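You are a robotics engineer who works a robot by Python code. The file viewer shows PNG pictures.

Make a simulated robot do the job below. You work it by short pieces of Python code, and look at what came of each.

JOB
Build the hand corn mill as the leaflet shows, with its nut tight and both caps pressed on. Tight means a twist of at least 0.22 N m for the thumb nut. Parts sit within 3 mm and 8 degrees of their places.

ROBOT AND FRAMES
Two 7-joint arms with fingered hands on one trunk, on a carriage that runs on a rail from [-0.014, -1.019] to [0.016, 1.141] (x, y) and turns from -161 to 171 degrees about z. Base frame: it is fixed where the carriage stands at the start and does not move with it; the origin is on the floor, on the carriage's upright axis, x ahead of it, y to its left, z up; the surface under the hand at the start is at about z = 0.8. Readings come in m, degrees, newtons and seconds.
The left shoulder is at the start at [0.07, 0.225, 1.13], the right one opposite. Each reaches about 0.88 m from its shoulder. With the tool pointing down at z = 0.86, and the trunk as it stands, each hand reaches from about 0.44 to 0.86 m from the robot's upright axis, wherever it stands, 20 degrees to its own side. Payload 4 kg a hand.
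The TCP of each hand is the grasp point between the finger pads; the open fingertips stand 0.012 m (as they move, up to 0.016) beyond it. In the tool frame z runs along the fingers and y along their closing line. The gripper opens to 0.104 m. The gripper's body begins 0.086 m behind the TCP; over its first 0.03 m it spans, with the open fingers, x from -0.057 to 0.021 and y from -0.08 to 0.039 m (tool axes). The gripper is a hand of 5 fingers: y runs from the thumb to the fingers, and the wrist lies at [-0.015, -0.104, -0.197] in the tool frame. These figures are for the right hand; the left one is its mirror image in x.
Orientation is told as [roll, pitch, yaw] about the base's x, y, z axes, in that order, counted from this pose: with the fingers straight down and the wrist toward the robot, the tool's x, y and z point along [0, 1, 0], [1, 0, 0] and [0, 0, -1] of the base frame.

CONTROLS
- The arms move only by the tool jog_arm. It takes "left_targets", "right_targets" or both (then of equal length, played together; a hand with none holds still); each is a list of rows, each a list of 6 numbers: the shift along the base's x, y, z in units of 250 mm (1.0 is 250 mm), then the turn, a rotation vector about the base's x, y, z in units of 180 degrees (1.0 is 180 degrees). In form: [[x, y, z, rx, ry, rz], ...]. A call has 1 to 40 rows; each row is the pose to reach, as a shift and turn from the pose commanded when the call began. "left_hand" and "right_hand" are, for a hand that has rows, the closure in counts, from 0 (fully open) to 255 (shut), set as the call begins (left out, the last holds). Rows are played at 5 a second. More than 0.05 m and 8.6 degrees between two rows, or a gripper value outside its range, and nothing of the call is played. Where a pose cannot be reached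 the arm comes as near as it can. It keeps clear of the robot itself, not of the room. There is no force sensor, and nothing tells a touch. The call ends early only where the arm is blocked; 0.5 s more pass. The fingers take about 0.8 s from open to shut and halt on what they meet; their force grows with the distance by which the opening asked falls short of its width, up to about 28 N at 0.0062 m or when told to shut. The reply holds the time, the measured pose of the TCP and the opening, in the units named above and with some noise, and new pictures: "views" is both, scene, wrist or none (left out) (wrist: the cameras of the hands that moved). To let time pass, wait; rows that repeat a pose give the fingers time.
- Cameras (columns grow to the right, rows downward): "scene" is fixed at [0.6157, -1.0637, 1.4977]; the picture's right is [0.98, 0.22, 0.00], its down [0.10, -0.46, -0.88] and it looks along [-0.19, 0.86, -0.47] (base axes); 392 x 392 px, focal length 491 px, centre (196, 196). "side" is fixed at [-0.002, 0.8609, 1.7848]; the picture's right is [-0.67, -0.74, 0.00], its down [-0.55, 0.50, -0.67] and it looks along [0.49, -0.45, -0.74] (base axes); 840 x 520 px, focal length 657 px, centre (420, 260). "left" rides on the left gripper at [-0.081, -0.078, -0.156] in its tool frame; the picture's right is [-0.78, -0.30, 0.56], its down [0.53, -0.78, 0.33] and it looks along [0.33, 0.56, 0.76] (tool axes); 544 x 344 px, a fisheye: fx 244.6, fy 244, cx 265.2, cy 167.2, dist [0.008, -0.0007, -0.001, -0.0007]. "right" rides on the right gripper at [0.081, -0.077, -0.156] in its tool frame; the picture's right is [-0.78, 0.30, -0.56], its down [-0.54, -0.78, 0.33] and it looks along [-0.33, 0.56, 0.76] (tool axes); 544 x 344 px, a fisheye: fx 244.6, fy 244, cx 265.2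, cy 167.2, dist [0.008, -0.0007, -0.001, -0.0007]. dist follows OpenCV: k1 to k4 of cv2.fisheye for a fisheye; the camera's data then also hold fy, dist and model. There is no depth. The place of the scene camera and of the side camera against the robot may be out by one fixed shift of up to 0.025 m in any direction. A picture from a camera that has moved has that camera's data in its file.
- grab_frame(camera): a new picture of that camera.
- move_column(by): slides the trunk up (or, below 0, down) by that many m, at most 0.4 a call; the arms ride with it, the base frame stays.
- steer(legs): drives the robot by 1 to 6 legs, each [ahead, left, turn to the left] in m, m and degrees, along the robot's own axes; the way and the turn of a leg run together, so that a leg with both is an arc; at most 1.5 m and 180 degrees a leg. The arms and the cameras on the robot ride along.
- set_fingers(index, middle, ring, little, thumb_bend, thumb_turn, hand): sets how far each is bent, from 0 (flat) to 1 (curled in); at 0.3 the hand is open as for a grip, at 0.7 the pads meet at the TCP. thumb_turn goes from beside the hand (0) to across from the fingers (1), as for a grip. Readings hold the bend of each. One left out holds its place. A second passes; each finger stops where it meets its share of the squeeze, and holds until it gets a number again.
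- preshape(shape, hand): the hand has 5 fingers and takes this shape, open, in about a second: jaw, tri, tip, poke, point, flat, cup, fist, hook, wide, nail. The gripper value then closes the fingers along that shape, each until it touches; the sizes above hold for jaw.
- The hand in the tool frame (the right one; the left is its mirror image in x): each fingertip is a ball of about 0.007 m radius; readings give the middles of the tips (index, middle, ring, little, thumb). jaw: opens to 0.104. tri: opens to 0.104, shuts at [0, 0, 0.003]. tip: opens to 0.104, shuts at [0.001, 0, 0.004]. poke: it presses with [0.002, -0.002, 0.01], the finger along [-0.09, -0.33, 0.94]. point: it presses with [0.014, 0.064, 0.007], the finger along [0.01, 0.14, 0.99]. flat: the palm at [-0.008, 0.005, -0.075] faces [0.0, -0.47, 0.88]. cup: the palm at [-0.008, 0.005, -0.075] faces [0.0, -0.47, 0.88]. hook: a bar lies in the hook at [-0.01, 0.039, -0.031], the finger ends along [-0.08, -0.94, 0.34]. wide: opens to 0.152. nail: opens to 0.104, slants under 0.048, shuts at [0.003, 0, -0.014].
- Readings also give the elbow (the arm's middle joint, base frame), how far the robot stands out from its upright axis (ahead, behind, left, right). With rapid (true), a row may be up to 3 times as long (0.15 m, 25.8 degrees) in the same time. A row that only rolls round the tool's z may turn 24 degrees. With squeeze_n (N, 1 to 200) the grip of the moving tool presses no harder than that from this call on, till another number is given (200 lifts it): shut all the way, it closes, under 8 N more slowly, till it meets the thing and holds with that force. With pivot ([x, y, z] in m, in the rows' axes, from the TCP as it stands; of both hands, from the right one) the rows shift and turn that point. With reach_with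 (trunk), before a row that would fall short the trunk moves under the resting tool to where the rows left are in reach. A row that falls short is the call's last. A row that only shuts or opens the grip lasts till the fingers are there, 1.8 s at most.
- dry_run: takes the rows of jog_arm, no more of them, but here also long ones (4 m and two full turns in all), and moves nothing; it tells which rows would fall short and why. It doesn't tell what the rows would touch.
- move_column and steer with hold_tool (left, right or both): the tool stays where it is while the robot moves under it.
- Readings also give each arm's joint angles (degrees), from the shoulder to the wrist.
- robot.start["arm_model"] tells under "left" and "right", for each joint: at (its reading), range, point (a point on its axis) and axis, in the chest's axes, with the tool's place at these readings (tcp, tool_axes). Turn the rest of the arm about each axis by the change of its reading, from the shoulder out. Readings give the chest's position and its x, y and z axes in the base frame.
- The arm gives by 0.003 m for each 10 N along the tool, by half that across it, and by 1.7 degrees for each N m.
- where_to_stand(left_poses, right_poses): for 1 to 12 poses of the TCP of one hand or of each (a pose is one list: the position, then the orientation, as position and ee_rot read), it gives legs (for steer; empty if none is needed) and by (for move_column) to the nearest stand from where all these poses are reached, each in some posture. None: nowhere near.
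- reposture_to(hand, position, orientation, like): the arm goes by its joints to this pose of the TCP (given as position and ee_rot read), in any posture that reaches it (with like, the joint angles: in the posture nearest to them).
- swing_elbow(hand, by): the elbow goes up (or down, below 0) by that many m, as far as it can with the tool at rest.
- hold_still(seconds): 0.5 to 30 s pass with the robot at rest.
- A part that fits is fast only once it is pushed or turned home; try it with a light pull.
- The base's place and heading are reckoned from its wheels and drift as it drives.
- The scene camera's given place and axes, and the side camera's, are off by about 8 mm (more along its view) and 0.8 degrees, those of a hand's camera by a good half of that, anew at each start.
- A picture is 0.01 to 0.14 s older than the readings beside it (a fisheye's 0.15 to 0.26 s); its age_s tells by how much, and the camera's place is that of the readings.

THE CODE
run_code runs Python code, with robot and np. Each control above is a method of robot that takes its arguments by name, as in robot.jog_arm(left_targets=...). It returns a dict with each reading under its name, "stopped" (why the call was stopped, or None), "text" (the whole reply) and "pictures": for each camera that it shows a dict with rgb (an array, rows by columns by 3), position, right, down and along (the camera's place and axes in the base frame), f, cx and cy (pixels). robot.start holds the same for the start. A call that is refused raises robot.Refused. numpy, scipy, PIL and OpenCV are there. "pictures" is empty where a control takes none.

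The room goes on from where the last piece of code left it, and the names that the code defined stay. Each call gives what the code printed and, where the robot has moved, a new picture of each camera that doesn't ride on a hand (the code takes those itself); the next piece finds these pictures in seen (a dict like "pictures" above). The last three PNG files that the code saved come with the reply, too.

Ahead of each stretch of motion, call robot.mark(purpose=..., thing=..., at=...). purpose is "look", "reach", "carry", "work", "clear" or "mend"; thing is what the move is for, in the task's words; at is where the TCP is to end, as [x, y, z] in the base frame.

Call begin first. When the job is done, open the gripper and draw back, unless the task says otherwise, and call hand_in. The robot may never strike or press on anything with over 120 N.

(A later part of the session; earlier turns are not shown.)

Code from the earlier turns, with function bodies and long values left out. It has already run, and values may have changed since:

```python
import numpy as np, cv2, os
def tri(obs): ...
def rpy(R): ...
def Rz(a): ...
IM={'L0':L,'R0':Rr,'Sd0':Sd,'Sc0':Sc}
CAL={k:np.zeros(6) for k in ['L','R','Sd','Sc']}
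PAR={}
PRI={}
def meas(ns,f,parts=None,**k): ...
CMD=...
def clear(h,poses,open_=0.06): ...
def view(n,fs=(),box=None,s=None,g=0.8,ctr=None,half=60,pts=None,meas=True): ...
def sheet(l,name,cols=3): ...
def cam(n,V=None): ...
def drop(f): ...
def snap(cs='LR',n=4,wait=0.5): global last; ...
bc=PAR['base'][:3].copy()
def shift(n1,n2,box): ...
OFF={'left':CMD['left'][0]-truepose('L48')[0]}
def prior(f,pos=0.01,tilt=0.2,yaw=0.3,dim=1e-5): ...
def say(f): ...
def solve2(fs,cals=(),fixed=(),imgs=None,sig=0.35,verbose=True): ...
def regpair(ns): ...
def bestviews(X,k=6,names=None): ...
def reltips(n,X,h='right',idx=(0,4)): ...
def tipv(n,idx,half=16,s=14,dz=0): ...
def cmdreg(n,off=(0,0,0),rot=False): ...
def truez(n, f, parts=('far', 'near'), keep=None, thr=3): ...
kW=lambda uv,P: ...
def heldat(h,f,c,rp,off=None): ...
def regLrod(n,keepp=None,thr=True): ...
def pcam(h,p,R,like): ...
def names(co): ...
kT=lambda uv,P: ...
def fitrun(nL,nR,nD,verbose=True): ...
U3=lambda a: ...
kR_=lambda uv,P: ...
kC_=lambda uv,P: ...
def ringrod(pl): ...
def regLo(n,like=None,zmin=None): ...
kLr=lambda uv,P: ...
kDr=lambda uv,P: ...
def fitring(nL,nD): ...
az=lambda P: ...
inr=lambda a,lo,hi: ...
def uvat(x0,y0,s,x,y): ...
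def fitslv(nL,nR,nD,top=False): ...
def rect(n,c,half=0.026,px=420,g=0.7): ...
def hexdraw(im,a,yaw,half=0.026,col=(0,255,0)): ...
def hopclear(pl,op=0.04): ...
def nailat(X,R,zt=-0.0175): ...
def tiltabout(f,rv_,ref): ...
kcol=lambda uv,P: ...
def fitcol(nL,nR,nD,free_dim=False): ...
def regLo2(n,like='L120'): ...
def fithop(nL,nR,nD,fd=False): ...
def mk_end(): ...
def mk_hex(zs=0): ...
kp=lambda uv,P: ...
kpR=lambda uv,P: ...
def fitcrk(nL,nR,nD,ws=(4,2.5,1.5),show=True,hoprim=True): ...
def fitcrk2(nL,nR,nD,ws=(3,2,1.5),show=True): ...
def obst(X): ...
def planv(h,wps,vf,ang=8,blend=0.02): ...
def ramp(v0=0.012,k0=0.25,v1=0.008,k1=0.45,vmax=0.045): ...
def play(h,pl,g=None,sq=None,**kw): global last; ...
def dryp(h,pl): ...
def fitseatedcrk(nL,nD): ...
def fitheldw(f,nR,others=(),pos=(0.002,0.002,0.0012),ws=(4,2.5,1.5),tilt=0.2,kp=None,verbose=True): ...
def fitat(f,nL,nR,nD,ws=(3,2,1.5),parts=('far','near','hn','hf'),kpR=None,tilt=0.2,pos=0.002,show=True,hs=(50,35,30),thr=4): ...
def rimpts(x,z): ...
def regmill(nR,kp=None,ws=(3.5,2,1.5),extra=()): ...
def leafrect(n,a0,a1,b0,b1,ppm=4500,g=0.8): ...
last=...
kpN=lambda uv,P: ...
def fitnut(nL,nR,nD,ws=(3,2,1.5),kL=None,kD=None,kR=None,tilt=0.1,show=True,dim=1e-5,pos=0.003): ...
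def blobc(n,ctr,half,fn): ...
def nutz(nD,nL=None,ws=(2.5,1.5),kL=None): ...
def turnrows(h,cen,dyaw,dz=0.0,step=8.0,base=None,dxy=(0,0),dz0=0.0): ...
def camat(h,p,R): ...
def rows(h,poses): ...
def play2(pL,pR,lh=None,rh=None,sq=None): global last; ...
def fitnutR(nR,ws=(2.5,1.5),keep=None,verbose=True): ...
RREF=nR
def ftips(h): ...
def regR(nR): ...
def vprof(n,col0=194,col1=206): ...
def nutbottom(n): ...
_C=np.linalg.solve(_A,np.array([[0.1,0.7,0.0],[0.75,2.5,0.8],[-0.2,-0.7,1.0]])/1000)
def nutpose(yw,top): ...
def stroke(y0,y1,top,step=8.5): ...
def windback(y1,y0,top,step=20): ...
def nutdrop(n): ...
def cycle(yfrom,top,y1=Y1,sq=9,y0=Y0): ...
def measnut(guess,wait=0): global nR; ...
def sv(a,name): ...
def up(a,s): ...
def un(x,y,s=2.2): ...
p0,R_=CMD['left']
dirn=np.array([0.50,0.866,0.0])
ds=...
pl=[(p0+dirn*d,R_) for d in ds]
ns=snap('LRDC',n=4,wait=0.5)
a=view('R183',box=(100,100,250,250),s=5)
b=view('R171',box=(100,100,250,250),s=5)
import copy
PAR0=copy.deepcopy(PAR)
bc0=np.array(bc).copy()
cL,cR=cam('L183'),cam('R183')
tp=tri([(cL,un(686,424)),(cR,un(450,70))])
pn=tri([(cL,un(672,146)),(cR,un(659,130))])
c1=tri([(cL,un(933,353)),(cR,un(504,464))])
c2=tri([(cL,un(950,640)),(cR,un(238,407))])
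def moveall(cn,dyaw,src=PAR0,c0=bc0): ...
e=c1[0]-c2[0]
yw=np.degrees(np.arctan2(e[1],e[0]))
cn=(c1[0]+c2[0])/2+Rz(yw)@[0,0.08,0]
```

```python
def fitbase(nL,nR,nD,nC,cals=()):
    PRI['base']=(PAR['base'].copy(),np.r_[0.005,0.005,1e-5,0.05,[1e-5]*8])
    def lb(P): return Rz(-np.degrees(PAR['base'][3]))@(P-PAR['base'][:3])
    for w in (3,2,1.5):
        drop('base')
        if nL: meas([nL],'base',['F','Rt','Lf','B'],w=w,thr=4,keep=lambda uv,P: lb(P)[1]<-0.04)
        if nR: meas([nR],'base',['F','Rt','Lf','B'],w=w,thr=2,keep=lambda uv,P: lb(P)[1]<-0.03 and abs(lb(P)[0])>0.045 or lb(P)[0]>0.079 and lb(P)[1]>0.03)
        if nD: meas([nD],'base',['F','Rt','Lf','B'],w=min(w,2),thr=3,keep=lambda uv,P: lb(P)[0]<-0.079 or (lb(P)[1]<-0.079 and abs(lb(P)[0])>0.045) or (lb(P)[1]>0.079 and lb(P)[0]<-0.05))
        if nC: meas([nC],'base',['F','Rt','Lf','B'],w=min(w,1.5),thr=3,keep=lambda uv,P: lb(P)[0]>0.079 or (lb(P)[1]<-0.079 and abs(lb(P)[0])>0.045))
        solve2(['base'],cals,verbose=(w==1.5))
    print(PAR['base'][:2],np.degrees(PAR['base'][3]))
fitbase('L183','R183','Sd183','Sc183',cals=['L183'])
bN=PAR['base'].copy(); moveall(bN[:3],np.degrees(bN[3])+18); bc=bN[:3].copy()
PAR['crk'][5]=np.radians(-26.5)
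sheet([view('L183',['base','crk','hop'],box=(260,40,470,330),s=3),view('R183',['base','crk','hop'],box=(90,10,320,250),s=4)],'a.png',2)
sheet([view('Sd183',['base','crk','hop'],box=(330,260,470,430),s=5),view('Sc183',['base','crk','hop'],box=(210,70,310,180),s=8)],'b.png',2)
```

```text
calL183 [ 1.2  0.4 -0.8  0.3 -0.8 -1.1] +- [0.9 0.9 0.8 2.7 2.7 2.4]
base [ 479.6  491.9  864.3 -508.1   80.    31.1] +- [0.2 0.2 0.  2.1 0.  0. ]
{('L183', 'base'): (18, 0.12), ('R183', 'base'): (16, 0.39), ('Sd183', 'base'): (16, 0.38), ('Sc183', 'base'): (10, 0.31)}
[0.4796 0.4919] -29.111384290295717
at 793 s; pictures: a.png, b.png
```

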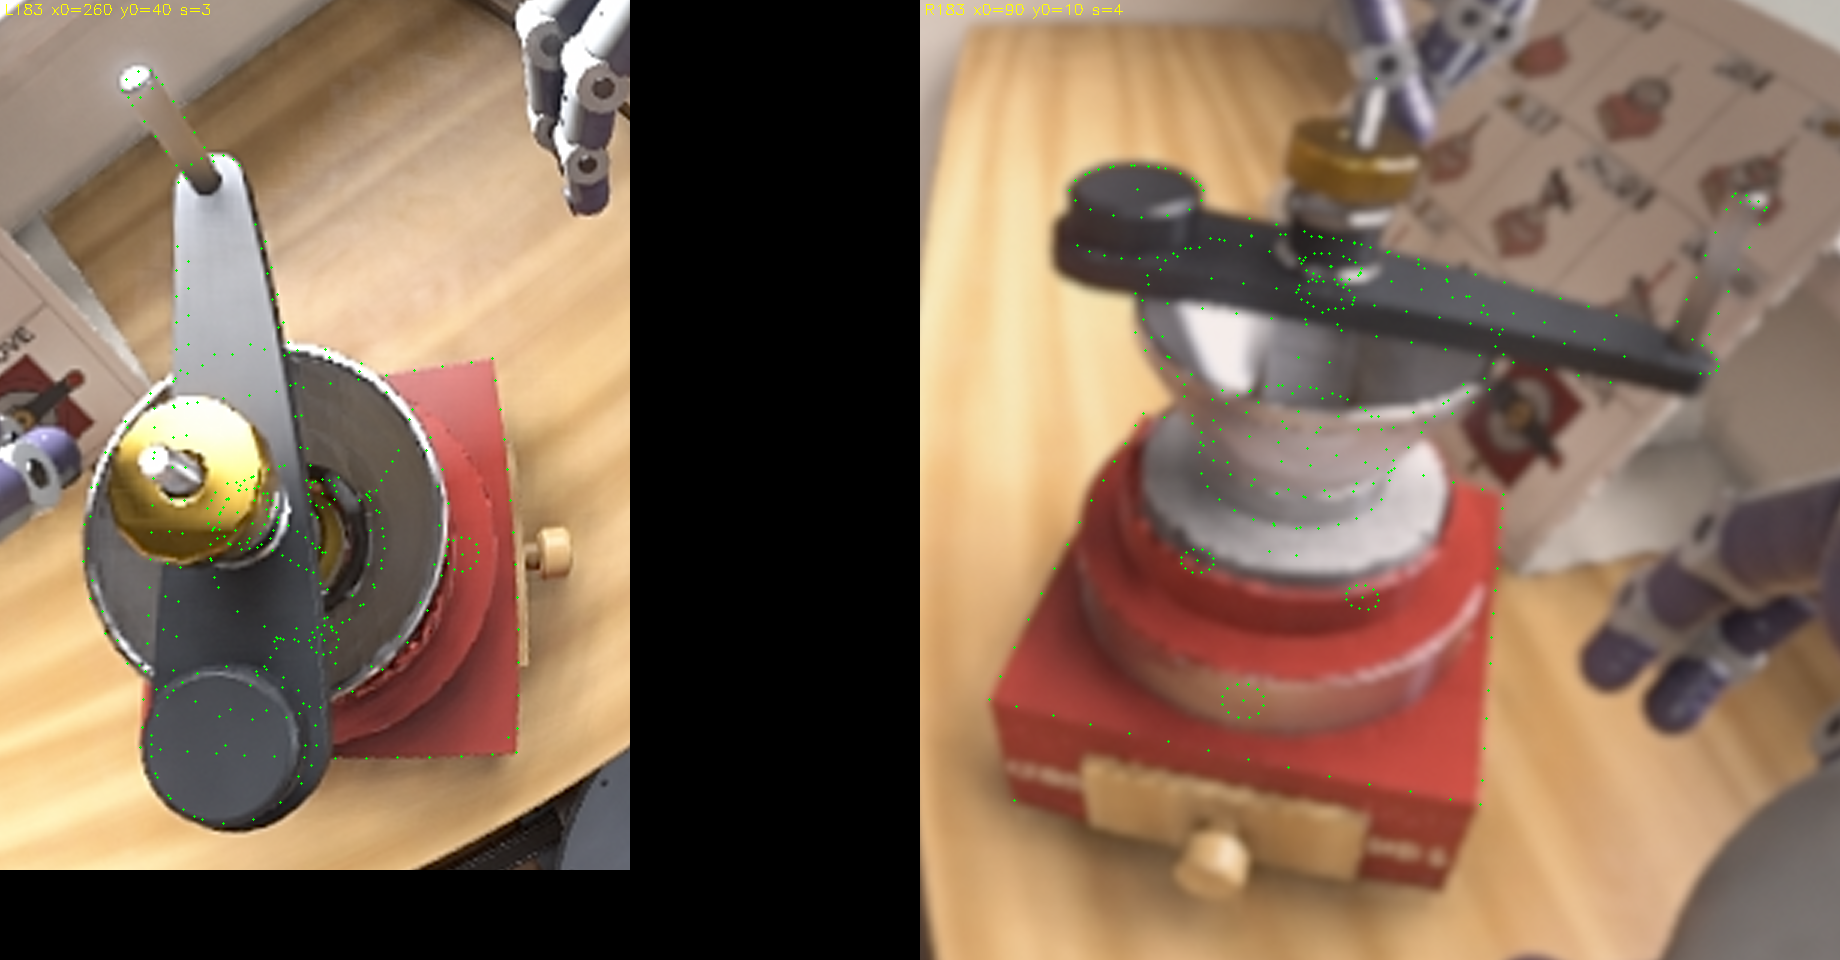

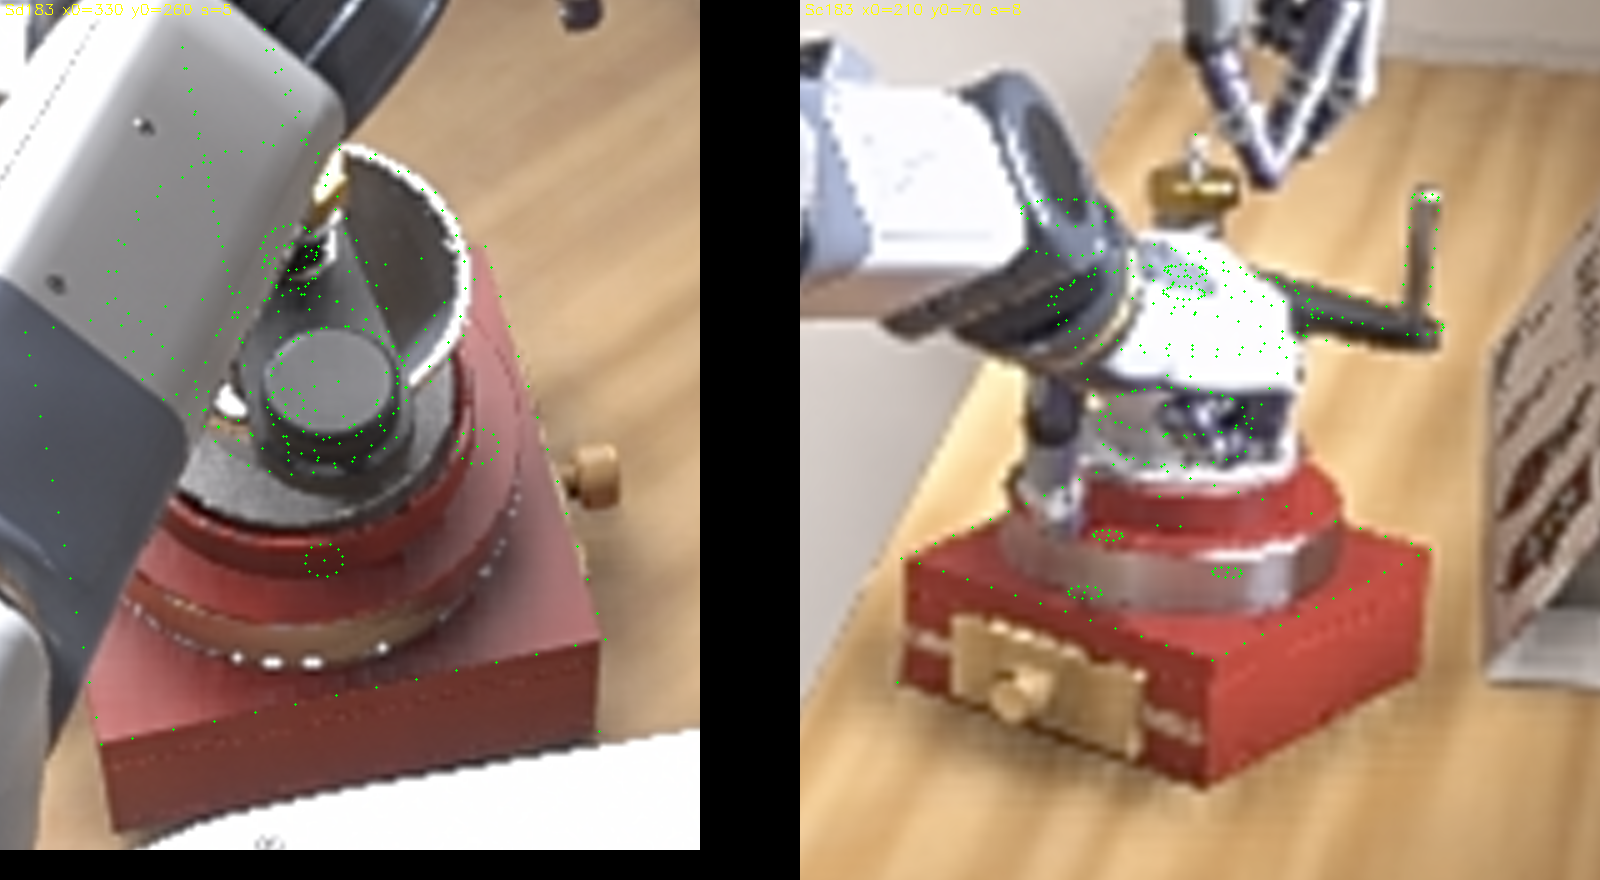

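```python
PAR['nt'][2]=1.0245; PAR['nt'][:2]=bc[:2]
prior('nt',[0.001,0.001,0.004],0.03,1e-5,1e-5)
for w in (2.5,1.5):
    drop('nt')
    meas(['L183'],'nt',['far','tn','htop'],w=w,thr=4)
    meas(['R183'],'nt',['far','near','sil'],w=w,thr=3)
    solve2(['nt'],verbose=(w==1.5))
say('nt')
sheet([view('R183',['nt','wB','sp','wA','thr'],box=(165,20,235,95),s=11),view('L183',['nt','wB','sp','wA','thr'],box=(285,155,365,240),s=10)],'a.png',2)
sheet([view('Sc183',['nt','wB','thr'],box=(245,82,275,107),s=26,meas=False),view('Sc183',[],box=(245,82,275,107),s=26)],'b.png',2)
```

```text
nt [ 479.9  492.4 1026.6   36.4  -10.6 2430.6] +- [ 0.1  0.1  0.2 10.1  9.5  0. ]
{('L183', 'nt'): (33, 0.55), ('R183', 'nt'): (28, 0.32)}
nt c [0.4799 0.4924 1.0266] from rod mm [0.3 0.5] axis deg [-0.6 -2.1] yaw 139.3 {'r': np.float64(18.4), 'ri': np.float64(3.9), 'h': np.float64(10.4)}
at 793 s; pictures: a.png, b.png
```

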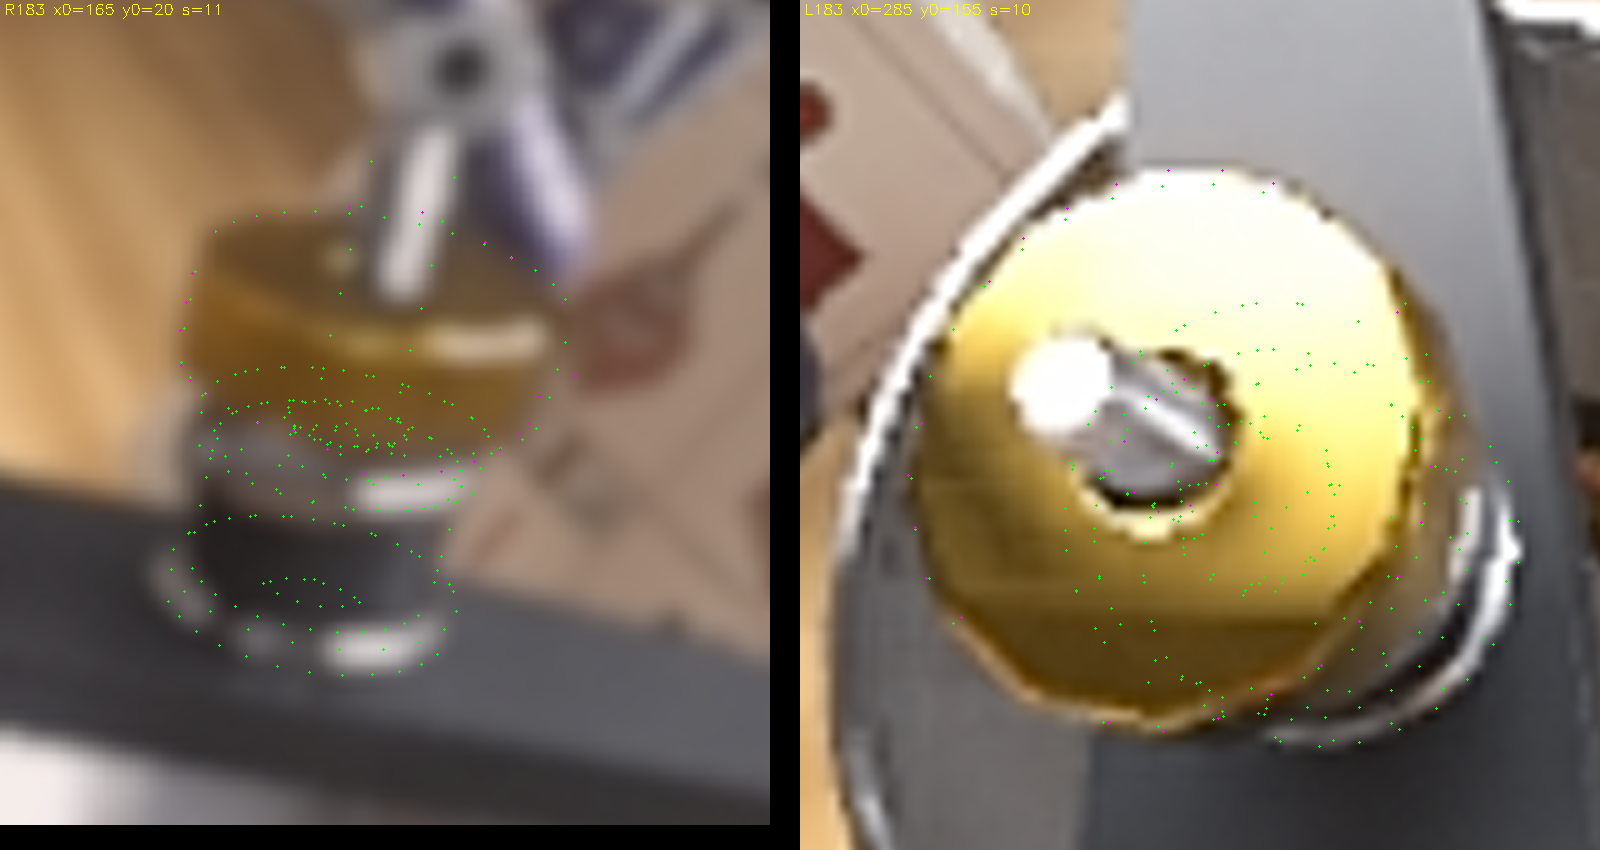

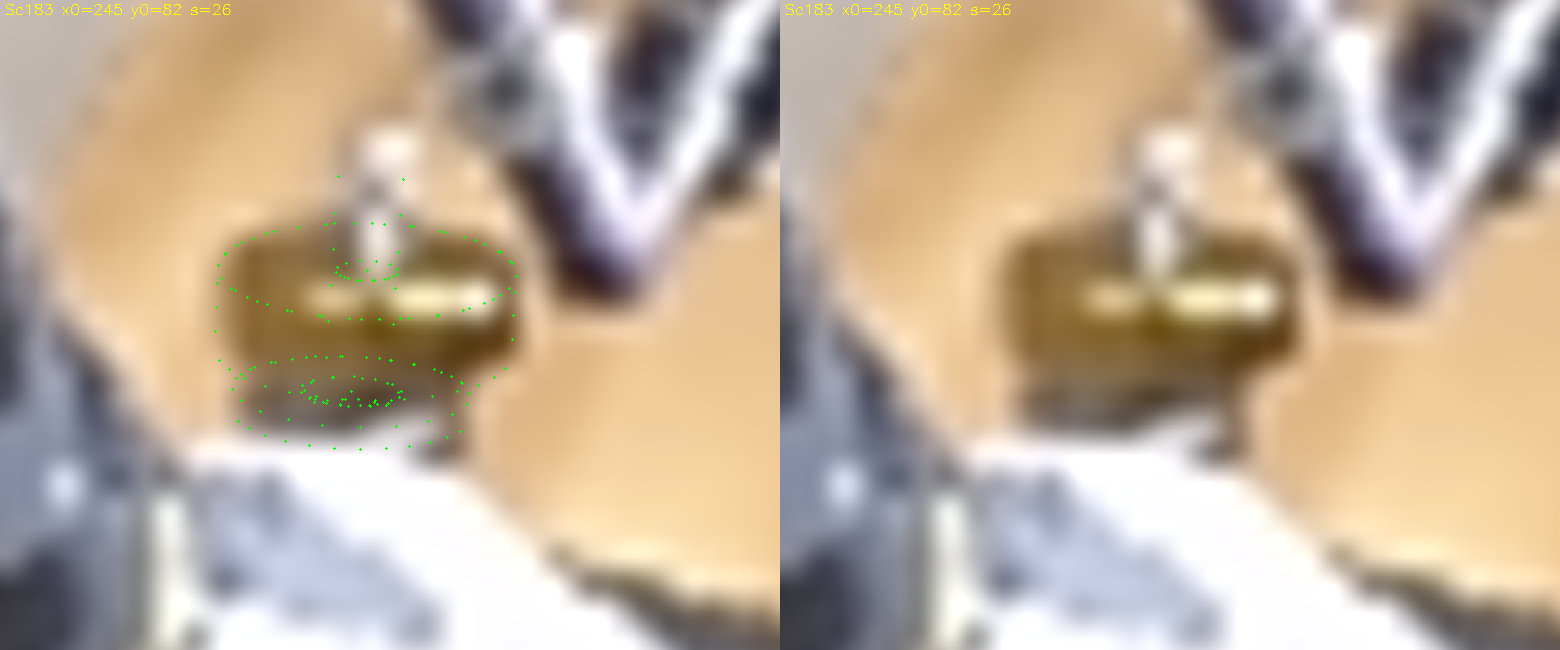

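```python
Xn=np.array([0.3885,-0.193,0.82])
bv_=bestviews(Xn,k=30); print(bv_)
print([n for n in IM if n[0] in 'LR' and 160<=int(''.join(c for c in n if c.isdigit()) or 0)])
```

```text
[(np.float64(0.8), 'R159'), (np.float64(0.8), 'R160'), (np.float64(0.8), 'R161'), (np.float64(0.88), 'R162'), (np.float64(0.93), 'R158'), (np.float64(1.27), 'L23'), (np.float64(1.28), 'L22'), (np.float64(1.38), 'R152'), (np.float64(1.38), 'R153'), (np.float64(1.41), 'L21'), (np.float64(1.42), 'R151'), (np.float64(1.43), 'R154'), (np.float64(1.47), 'L24'), (np.float64(1.75), 'R77'), (np.float64(1.75), 'R78'), (np.float64(1.75), 'R79'), (np.float64(1.76), 'R80'), (np.float64(1.78), 'R81'), (np.float64(1.82), 'R20'), (np.float64(1.82), 'R21'), (np.float64(1.82), 'R24'), (np.float64(1.82), 'R69'), (np.float64(1.82), 'R76'), (np.float64(1.83), 'R67'), (np.float64(1.83), 'R74'), (np.float64(1.83), 'R75'), (np.float64(1.85), 'R70'), (np.float64(1.85), 'R72'), (np.float64(1.86), 'R66'), (np.float64(1.86), 'R68')]
['R160', 'R161', 'R162', 'L163', 'R163', 'L164', 'R164', 'L165', 'R165', 'L169', 'R169', 'L170', 'R170', 'L171', 'R171', 'L172', 'R172', 'L173', 'R173', 'L174', 'R174', 'L175', 'R175', 'R176', 'R177', 'R178', 'R179', 'R180', 'L181', 'R181', 'L182', 'R182', 'L183', 'R183']
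at 793 s; pictures: none, as the robot has not moved
```

```python
sheet([view(n,[],ctr=Xn,half=h_,s=int(600/2/h_),g=0.6) for n,h_ in [('R158',35),('R160',35),('L23',25),('R152',25),('Sc150' if 'Sc150' in IM else [k for k in IM if k.startswith('Sc')][5],12),([k for k in IM if k.startswith('Sd')][5],12)]],'a.png',3)
Xt=np.r_[bc0[:2],1.035]
sheet([view(n,[],ctr=Xt,half=h_,s=int(600/2/h_),g=0.6) for n,h_ in [('L163',40),('L164',40),('L165',40),('L169',40),('R171',30),('R173',30)]],'b.png',3)
sheet([view('L183',[],box=(150,50,240,130),s=10,g=0.9),view('R183',[],box=(270,25,340,85),s=12)],'c.png',2)
```

```text
at 793 s; pictures: a.png, b.png, c.png
```

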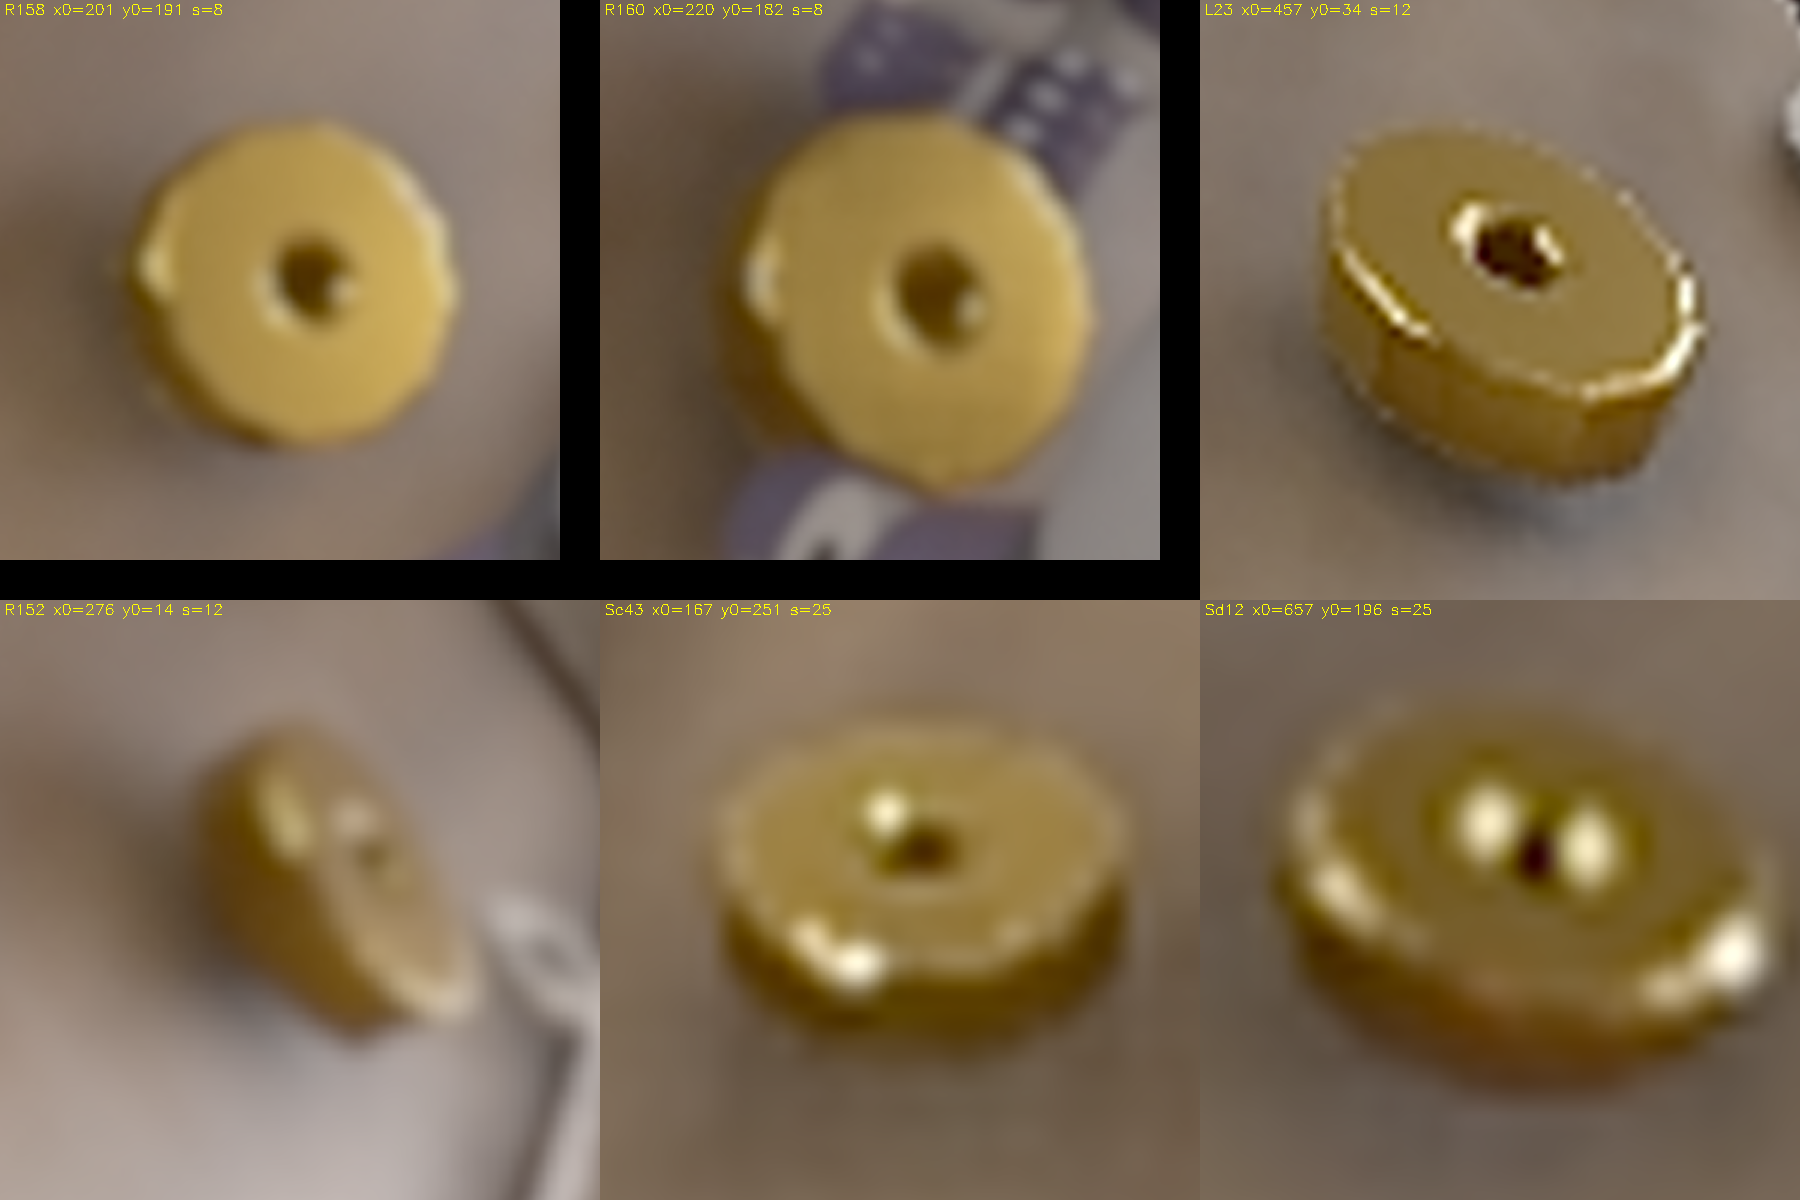

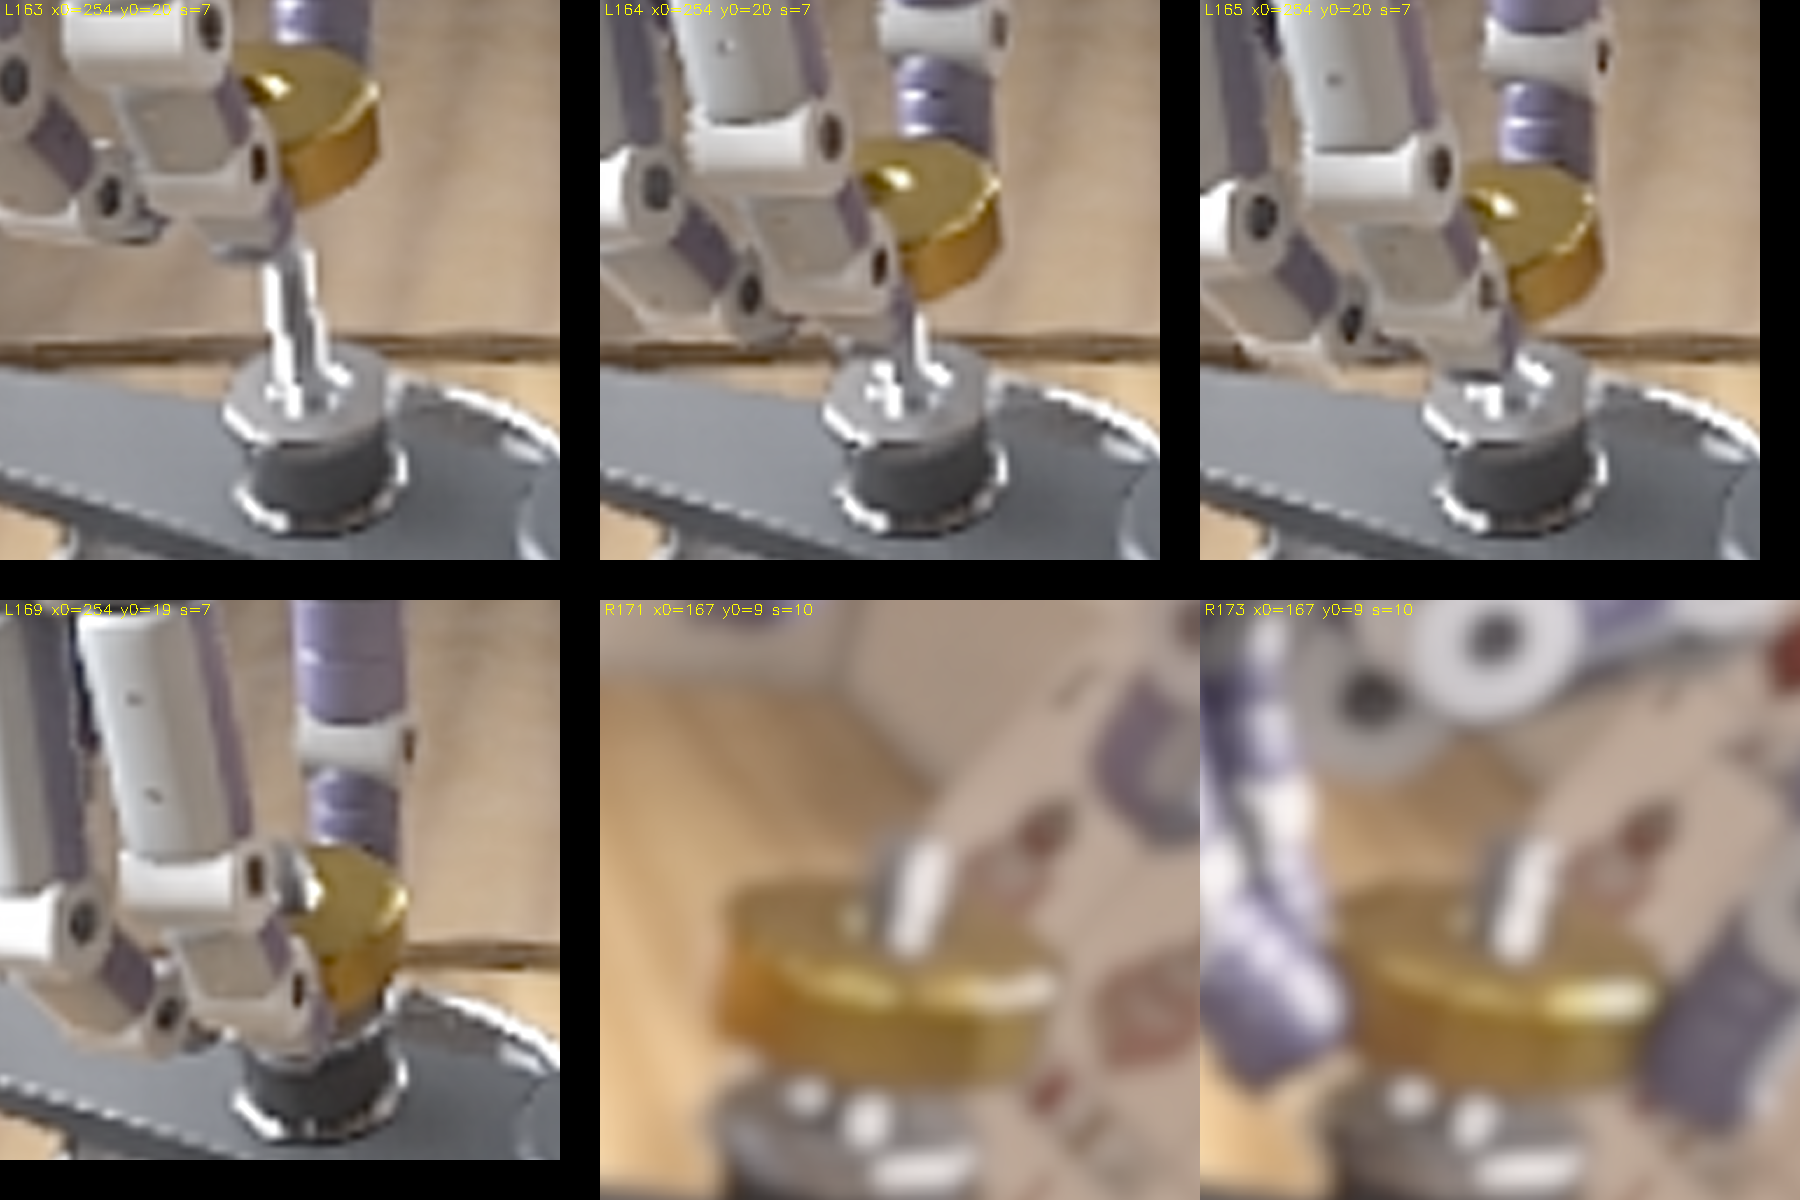

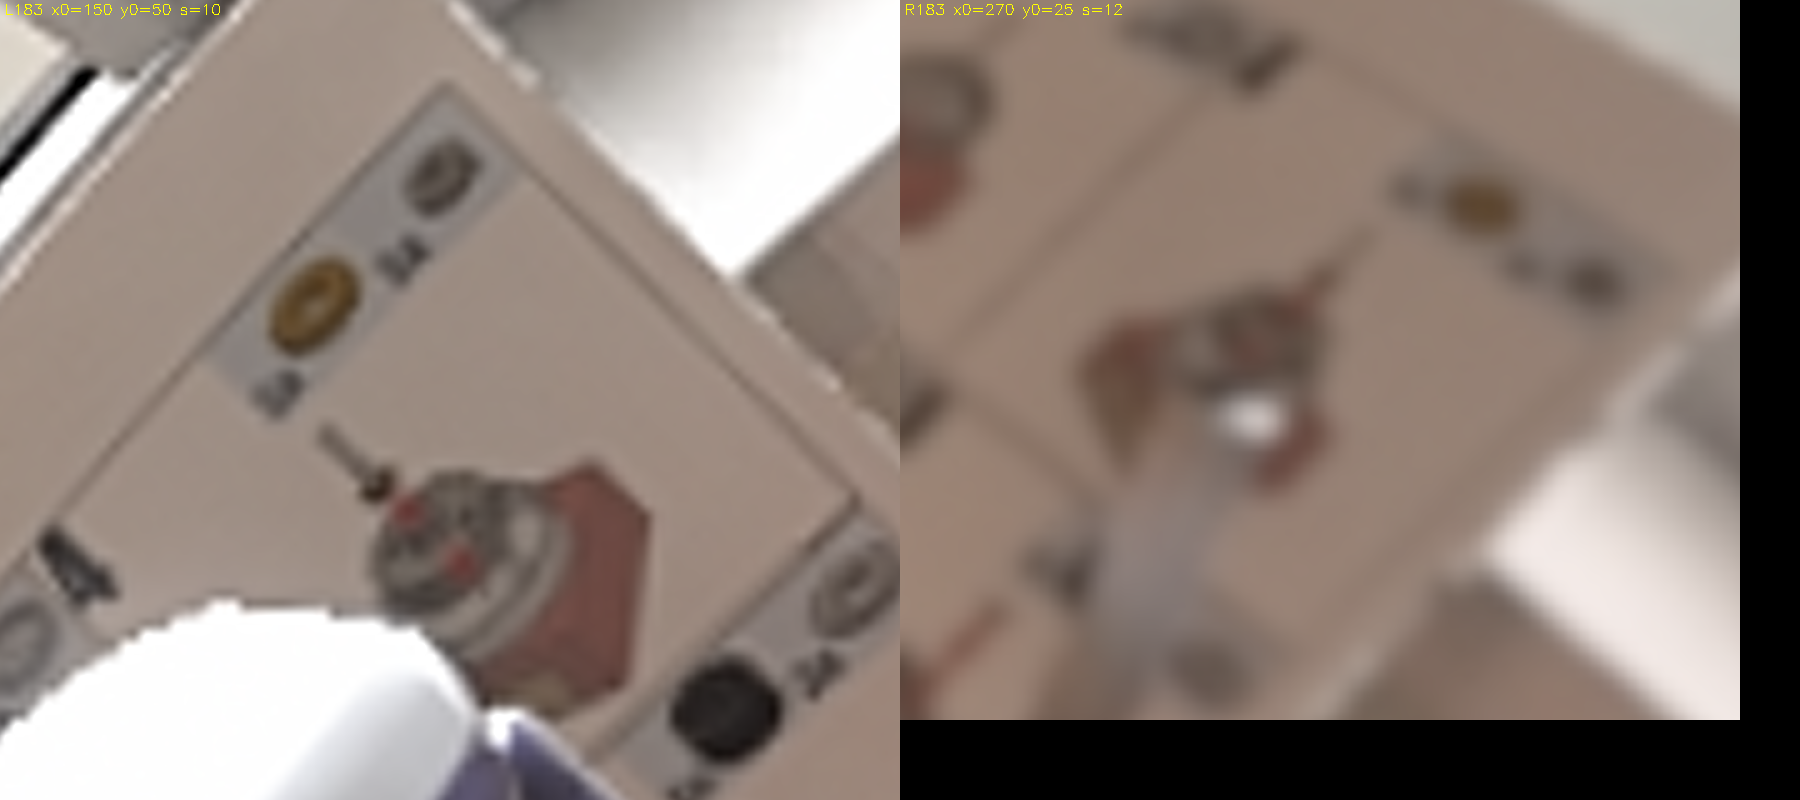

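```python
Xn2=np.array([0.3885,-0.193,0.812])
def mk(n,h_,px=600): return view(n,[],ctr=Xn2,half=h_,s=int(px/2/h_),g=0.6,pts=[Xn2])
sheet([mk('R161',60),mk('R162',60),mk('Sd183',30),mk('Sc183',30),mk('Sd12',30),mk('Sc43',30)],'a.png',3)
sheet([view('R183',[],box=(175,35,225,80),s=16,g=0.55),view('R171',[],box=(175,35,225,80),s=16,g=0.55)]+[view(n,[],box=(175,35,225,80),s=16,g=0.55) for n in('R175','R178')],'b.png',2)
```

```text
at 793 s; pictures: a.png, b.png
```

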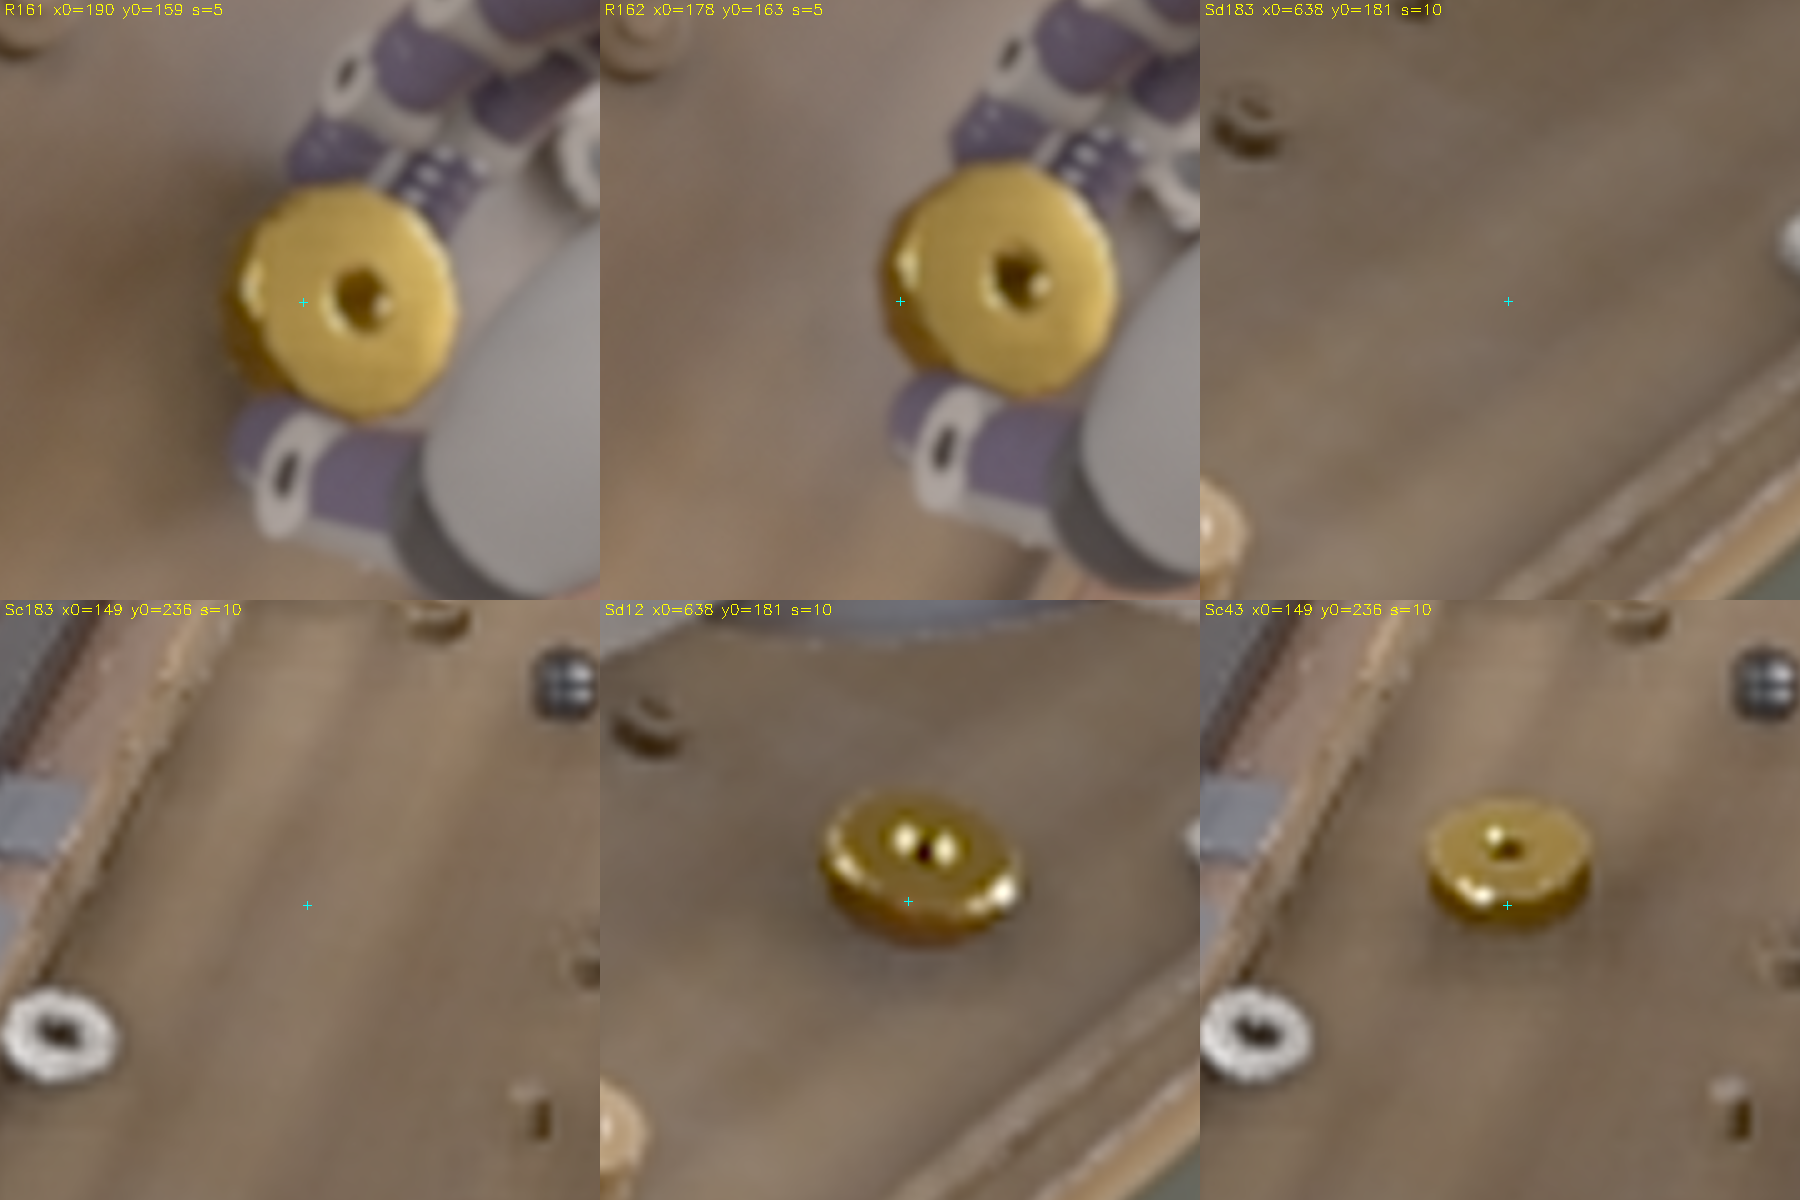

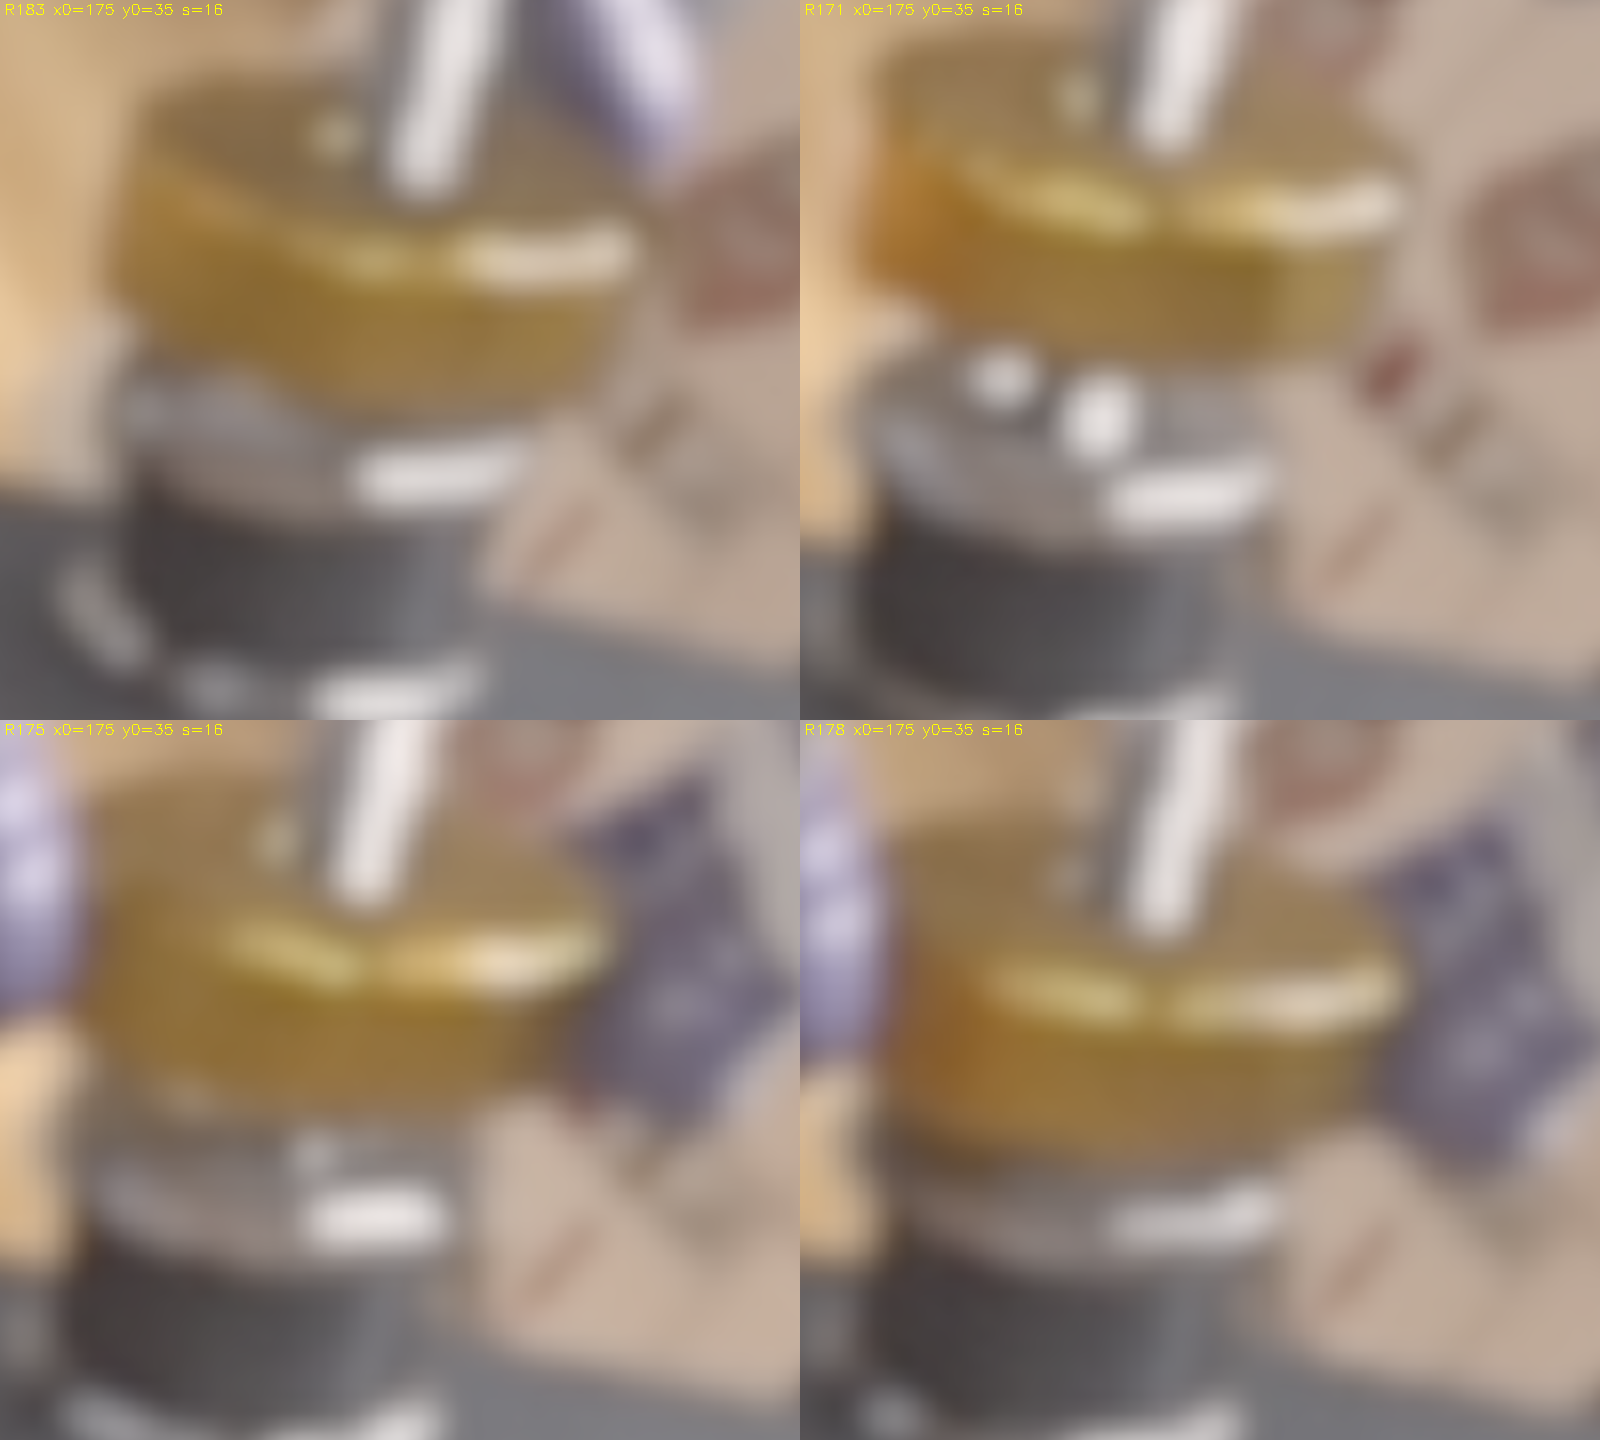

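```python
print(_C)
NT=1.0266
def np2(yw): 
    p,R=nutpose(yw,NT); p=p.copy(); p[2]+=0.0024; return p,R
tg=np2(14); print(tg[0], CMD['left'][0])
side_=Rz(14)@np.array([0,1.0,0])
W=[(tg[0]+side_*0.036+[0.003,0,0],[0,0,12]),(tg[0]+side_*0.012,[0,0,14]),tg]
pl=planv('left',W,ramp(0.005,0.2,0.005,0.3,0.012),ang=6,blend=0.01)
for p,R in pl:
    q=(np.r_[bc[:2],0]-p)@R; print(np.round(p,4),round(rpy(R)[2],1),'nut in tool',np.round(q[:2]*1000,1))
print(clear('left',pl,0.027))
```

```text
[[ 0.0003  0.001   0.0006]
 [-0.0005 -0.0017  0.0001]
 [-0.     -0.0004  0.0007]]
[0.4794 0.4912 1.0254] [0.5029 0.5379 1.0195]
[0.498  0.5359 1.0205] -0.4 nut in tool [-44.1 -18. ]
[0.4919 0.5335 1.0217] 2.7 nut in tool [-40.9 -14.2]
[0.4845 0.5305 1.0232] 6.5 nut in tool [-37.8  -9.2]
[0.4759 0.5261 1.0249] 11.0 nut in tool [-34.3  -2.9]
[0.4751 0.5147 1.0254] 13.0 nut in tool [-23.2  -0.7]
[0.4765 0.5044 1.0254] 13.7 nut in tool [-12.9   0. ]
[0.478  0.4968 1.0254] 14.0 nut in tool [-5.1  0.4]
[0.4794 0.4912 1.0254] 14.0 nut in tool [0.7 0.4]
{'rod': (0.014, 6, 14), 'stack1': (0.037, 0, 23), 'stack2': (0.009, 7, 23), 'crank': (0.024, 1, 23), 'cw': (0.014, 3, 23)}
at 793 s; pictures: none, as the robot has not moved
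```

```python
robot.mark(purpose='reach',thing='thumb nut',at=[float(x) for x in tg[0]])
r=play('left',pl,g=118)
nA=snap('LR',n=4,wait=0)
print(ftips('left'))
sheet([view(nA[0],[],box=(220,110,400,260),s=5),view(nA[1],[],box=(140,0,260,100),s=7)],'a.png',2)
```

```text
t 794.6 left pos [0.4805, 0.4907, 1.0247] err mm [ 1.1 -0.5 -0.7] rot [0.0, -0.1, 13.8] open 0.0548 q [114.3, 53.7, -118.5, 132.6, -123.4, 76.5, -81.6]
L184 tcp from cam [0.4807 0.4901 1.0255] [-0.02 -0.01 13.89] minus cmd mm [ 1.3 -1.1  0.1]
R184 tcp from cam [0.4809 0.32   0.9607] [ 20.22 -14.96  45.09] minus cmd mm [ 0.9 -0.   0.7]
[[-8.9, 35.2, 4.3], [8.6, 34.2, 4.2], [1.0, -36.3, 2.4]]
at 795 s; pictures: scene, side, a.png
```

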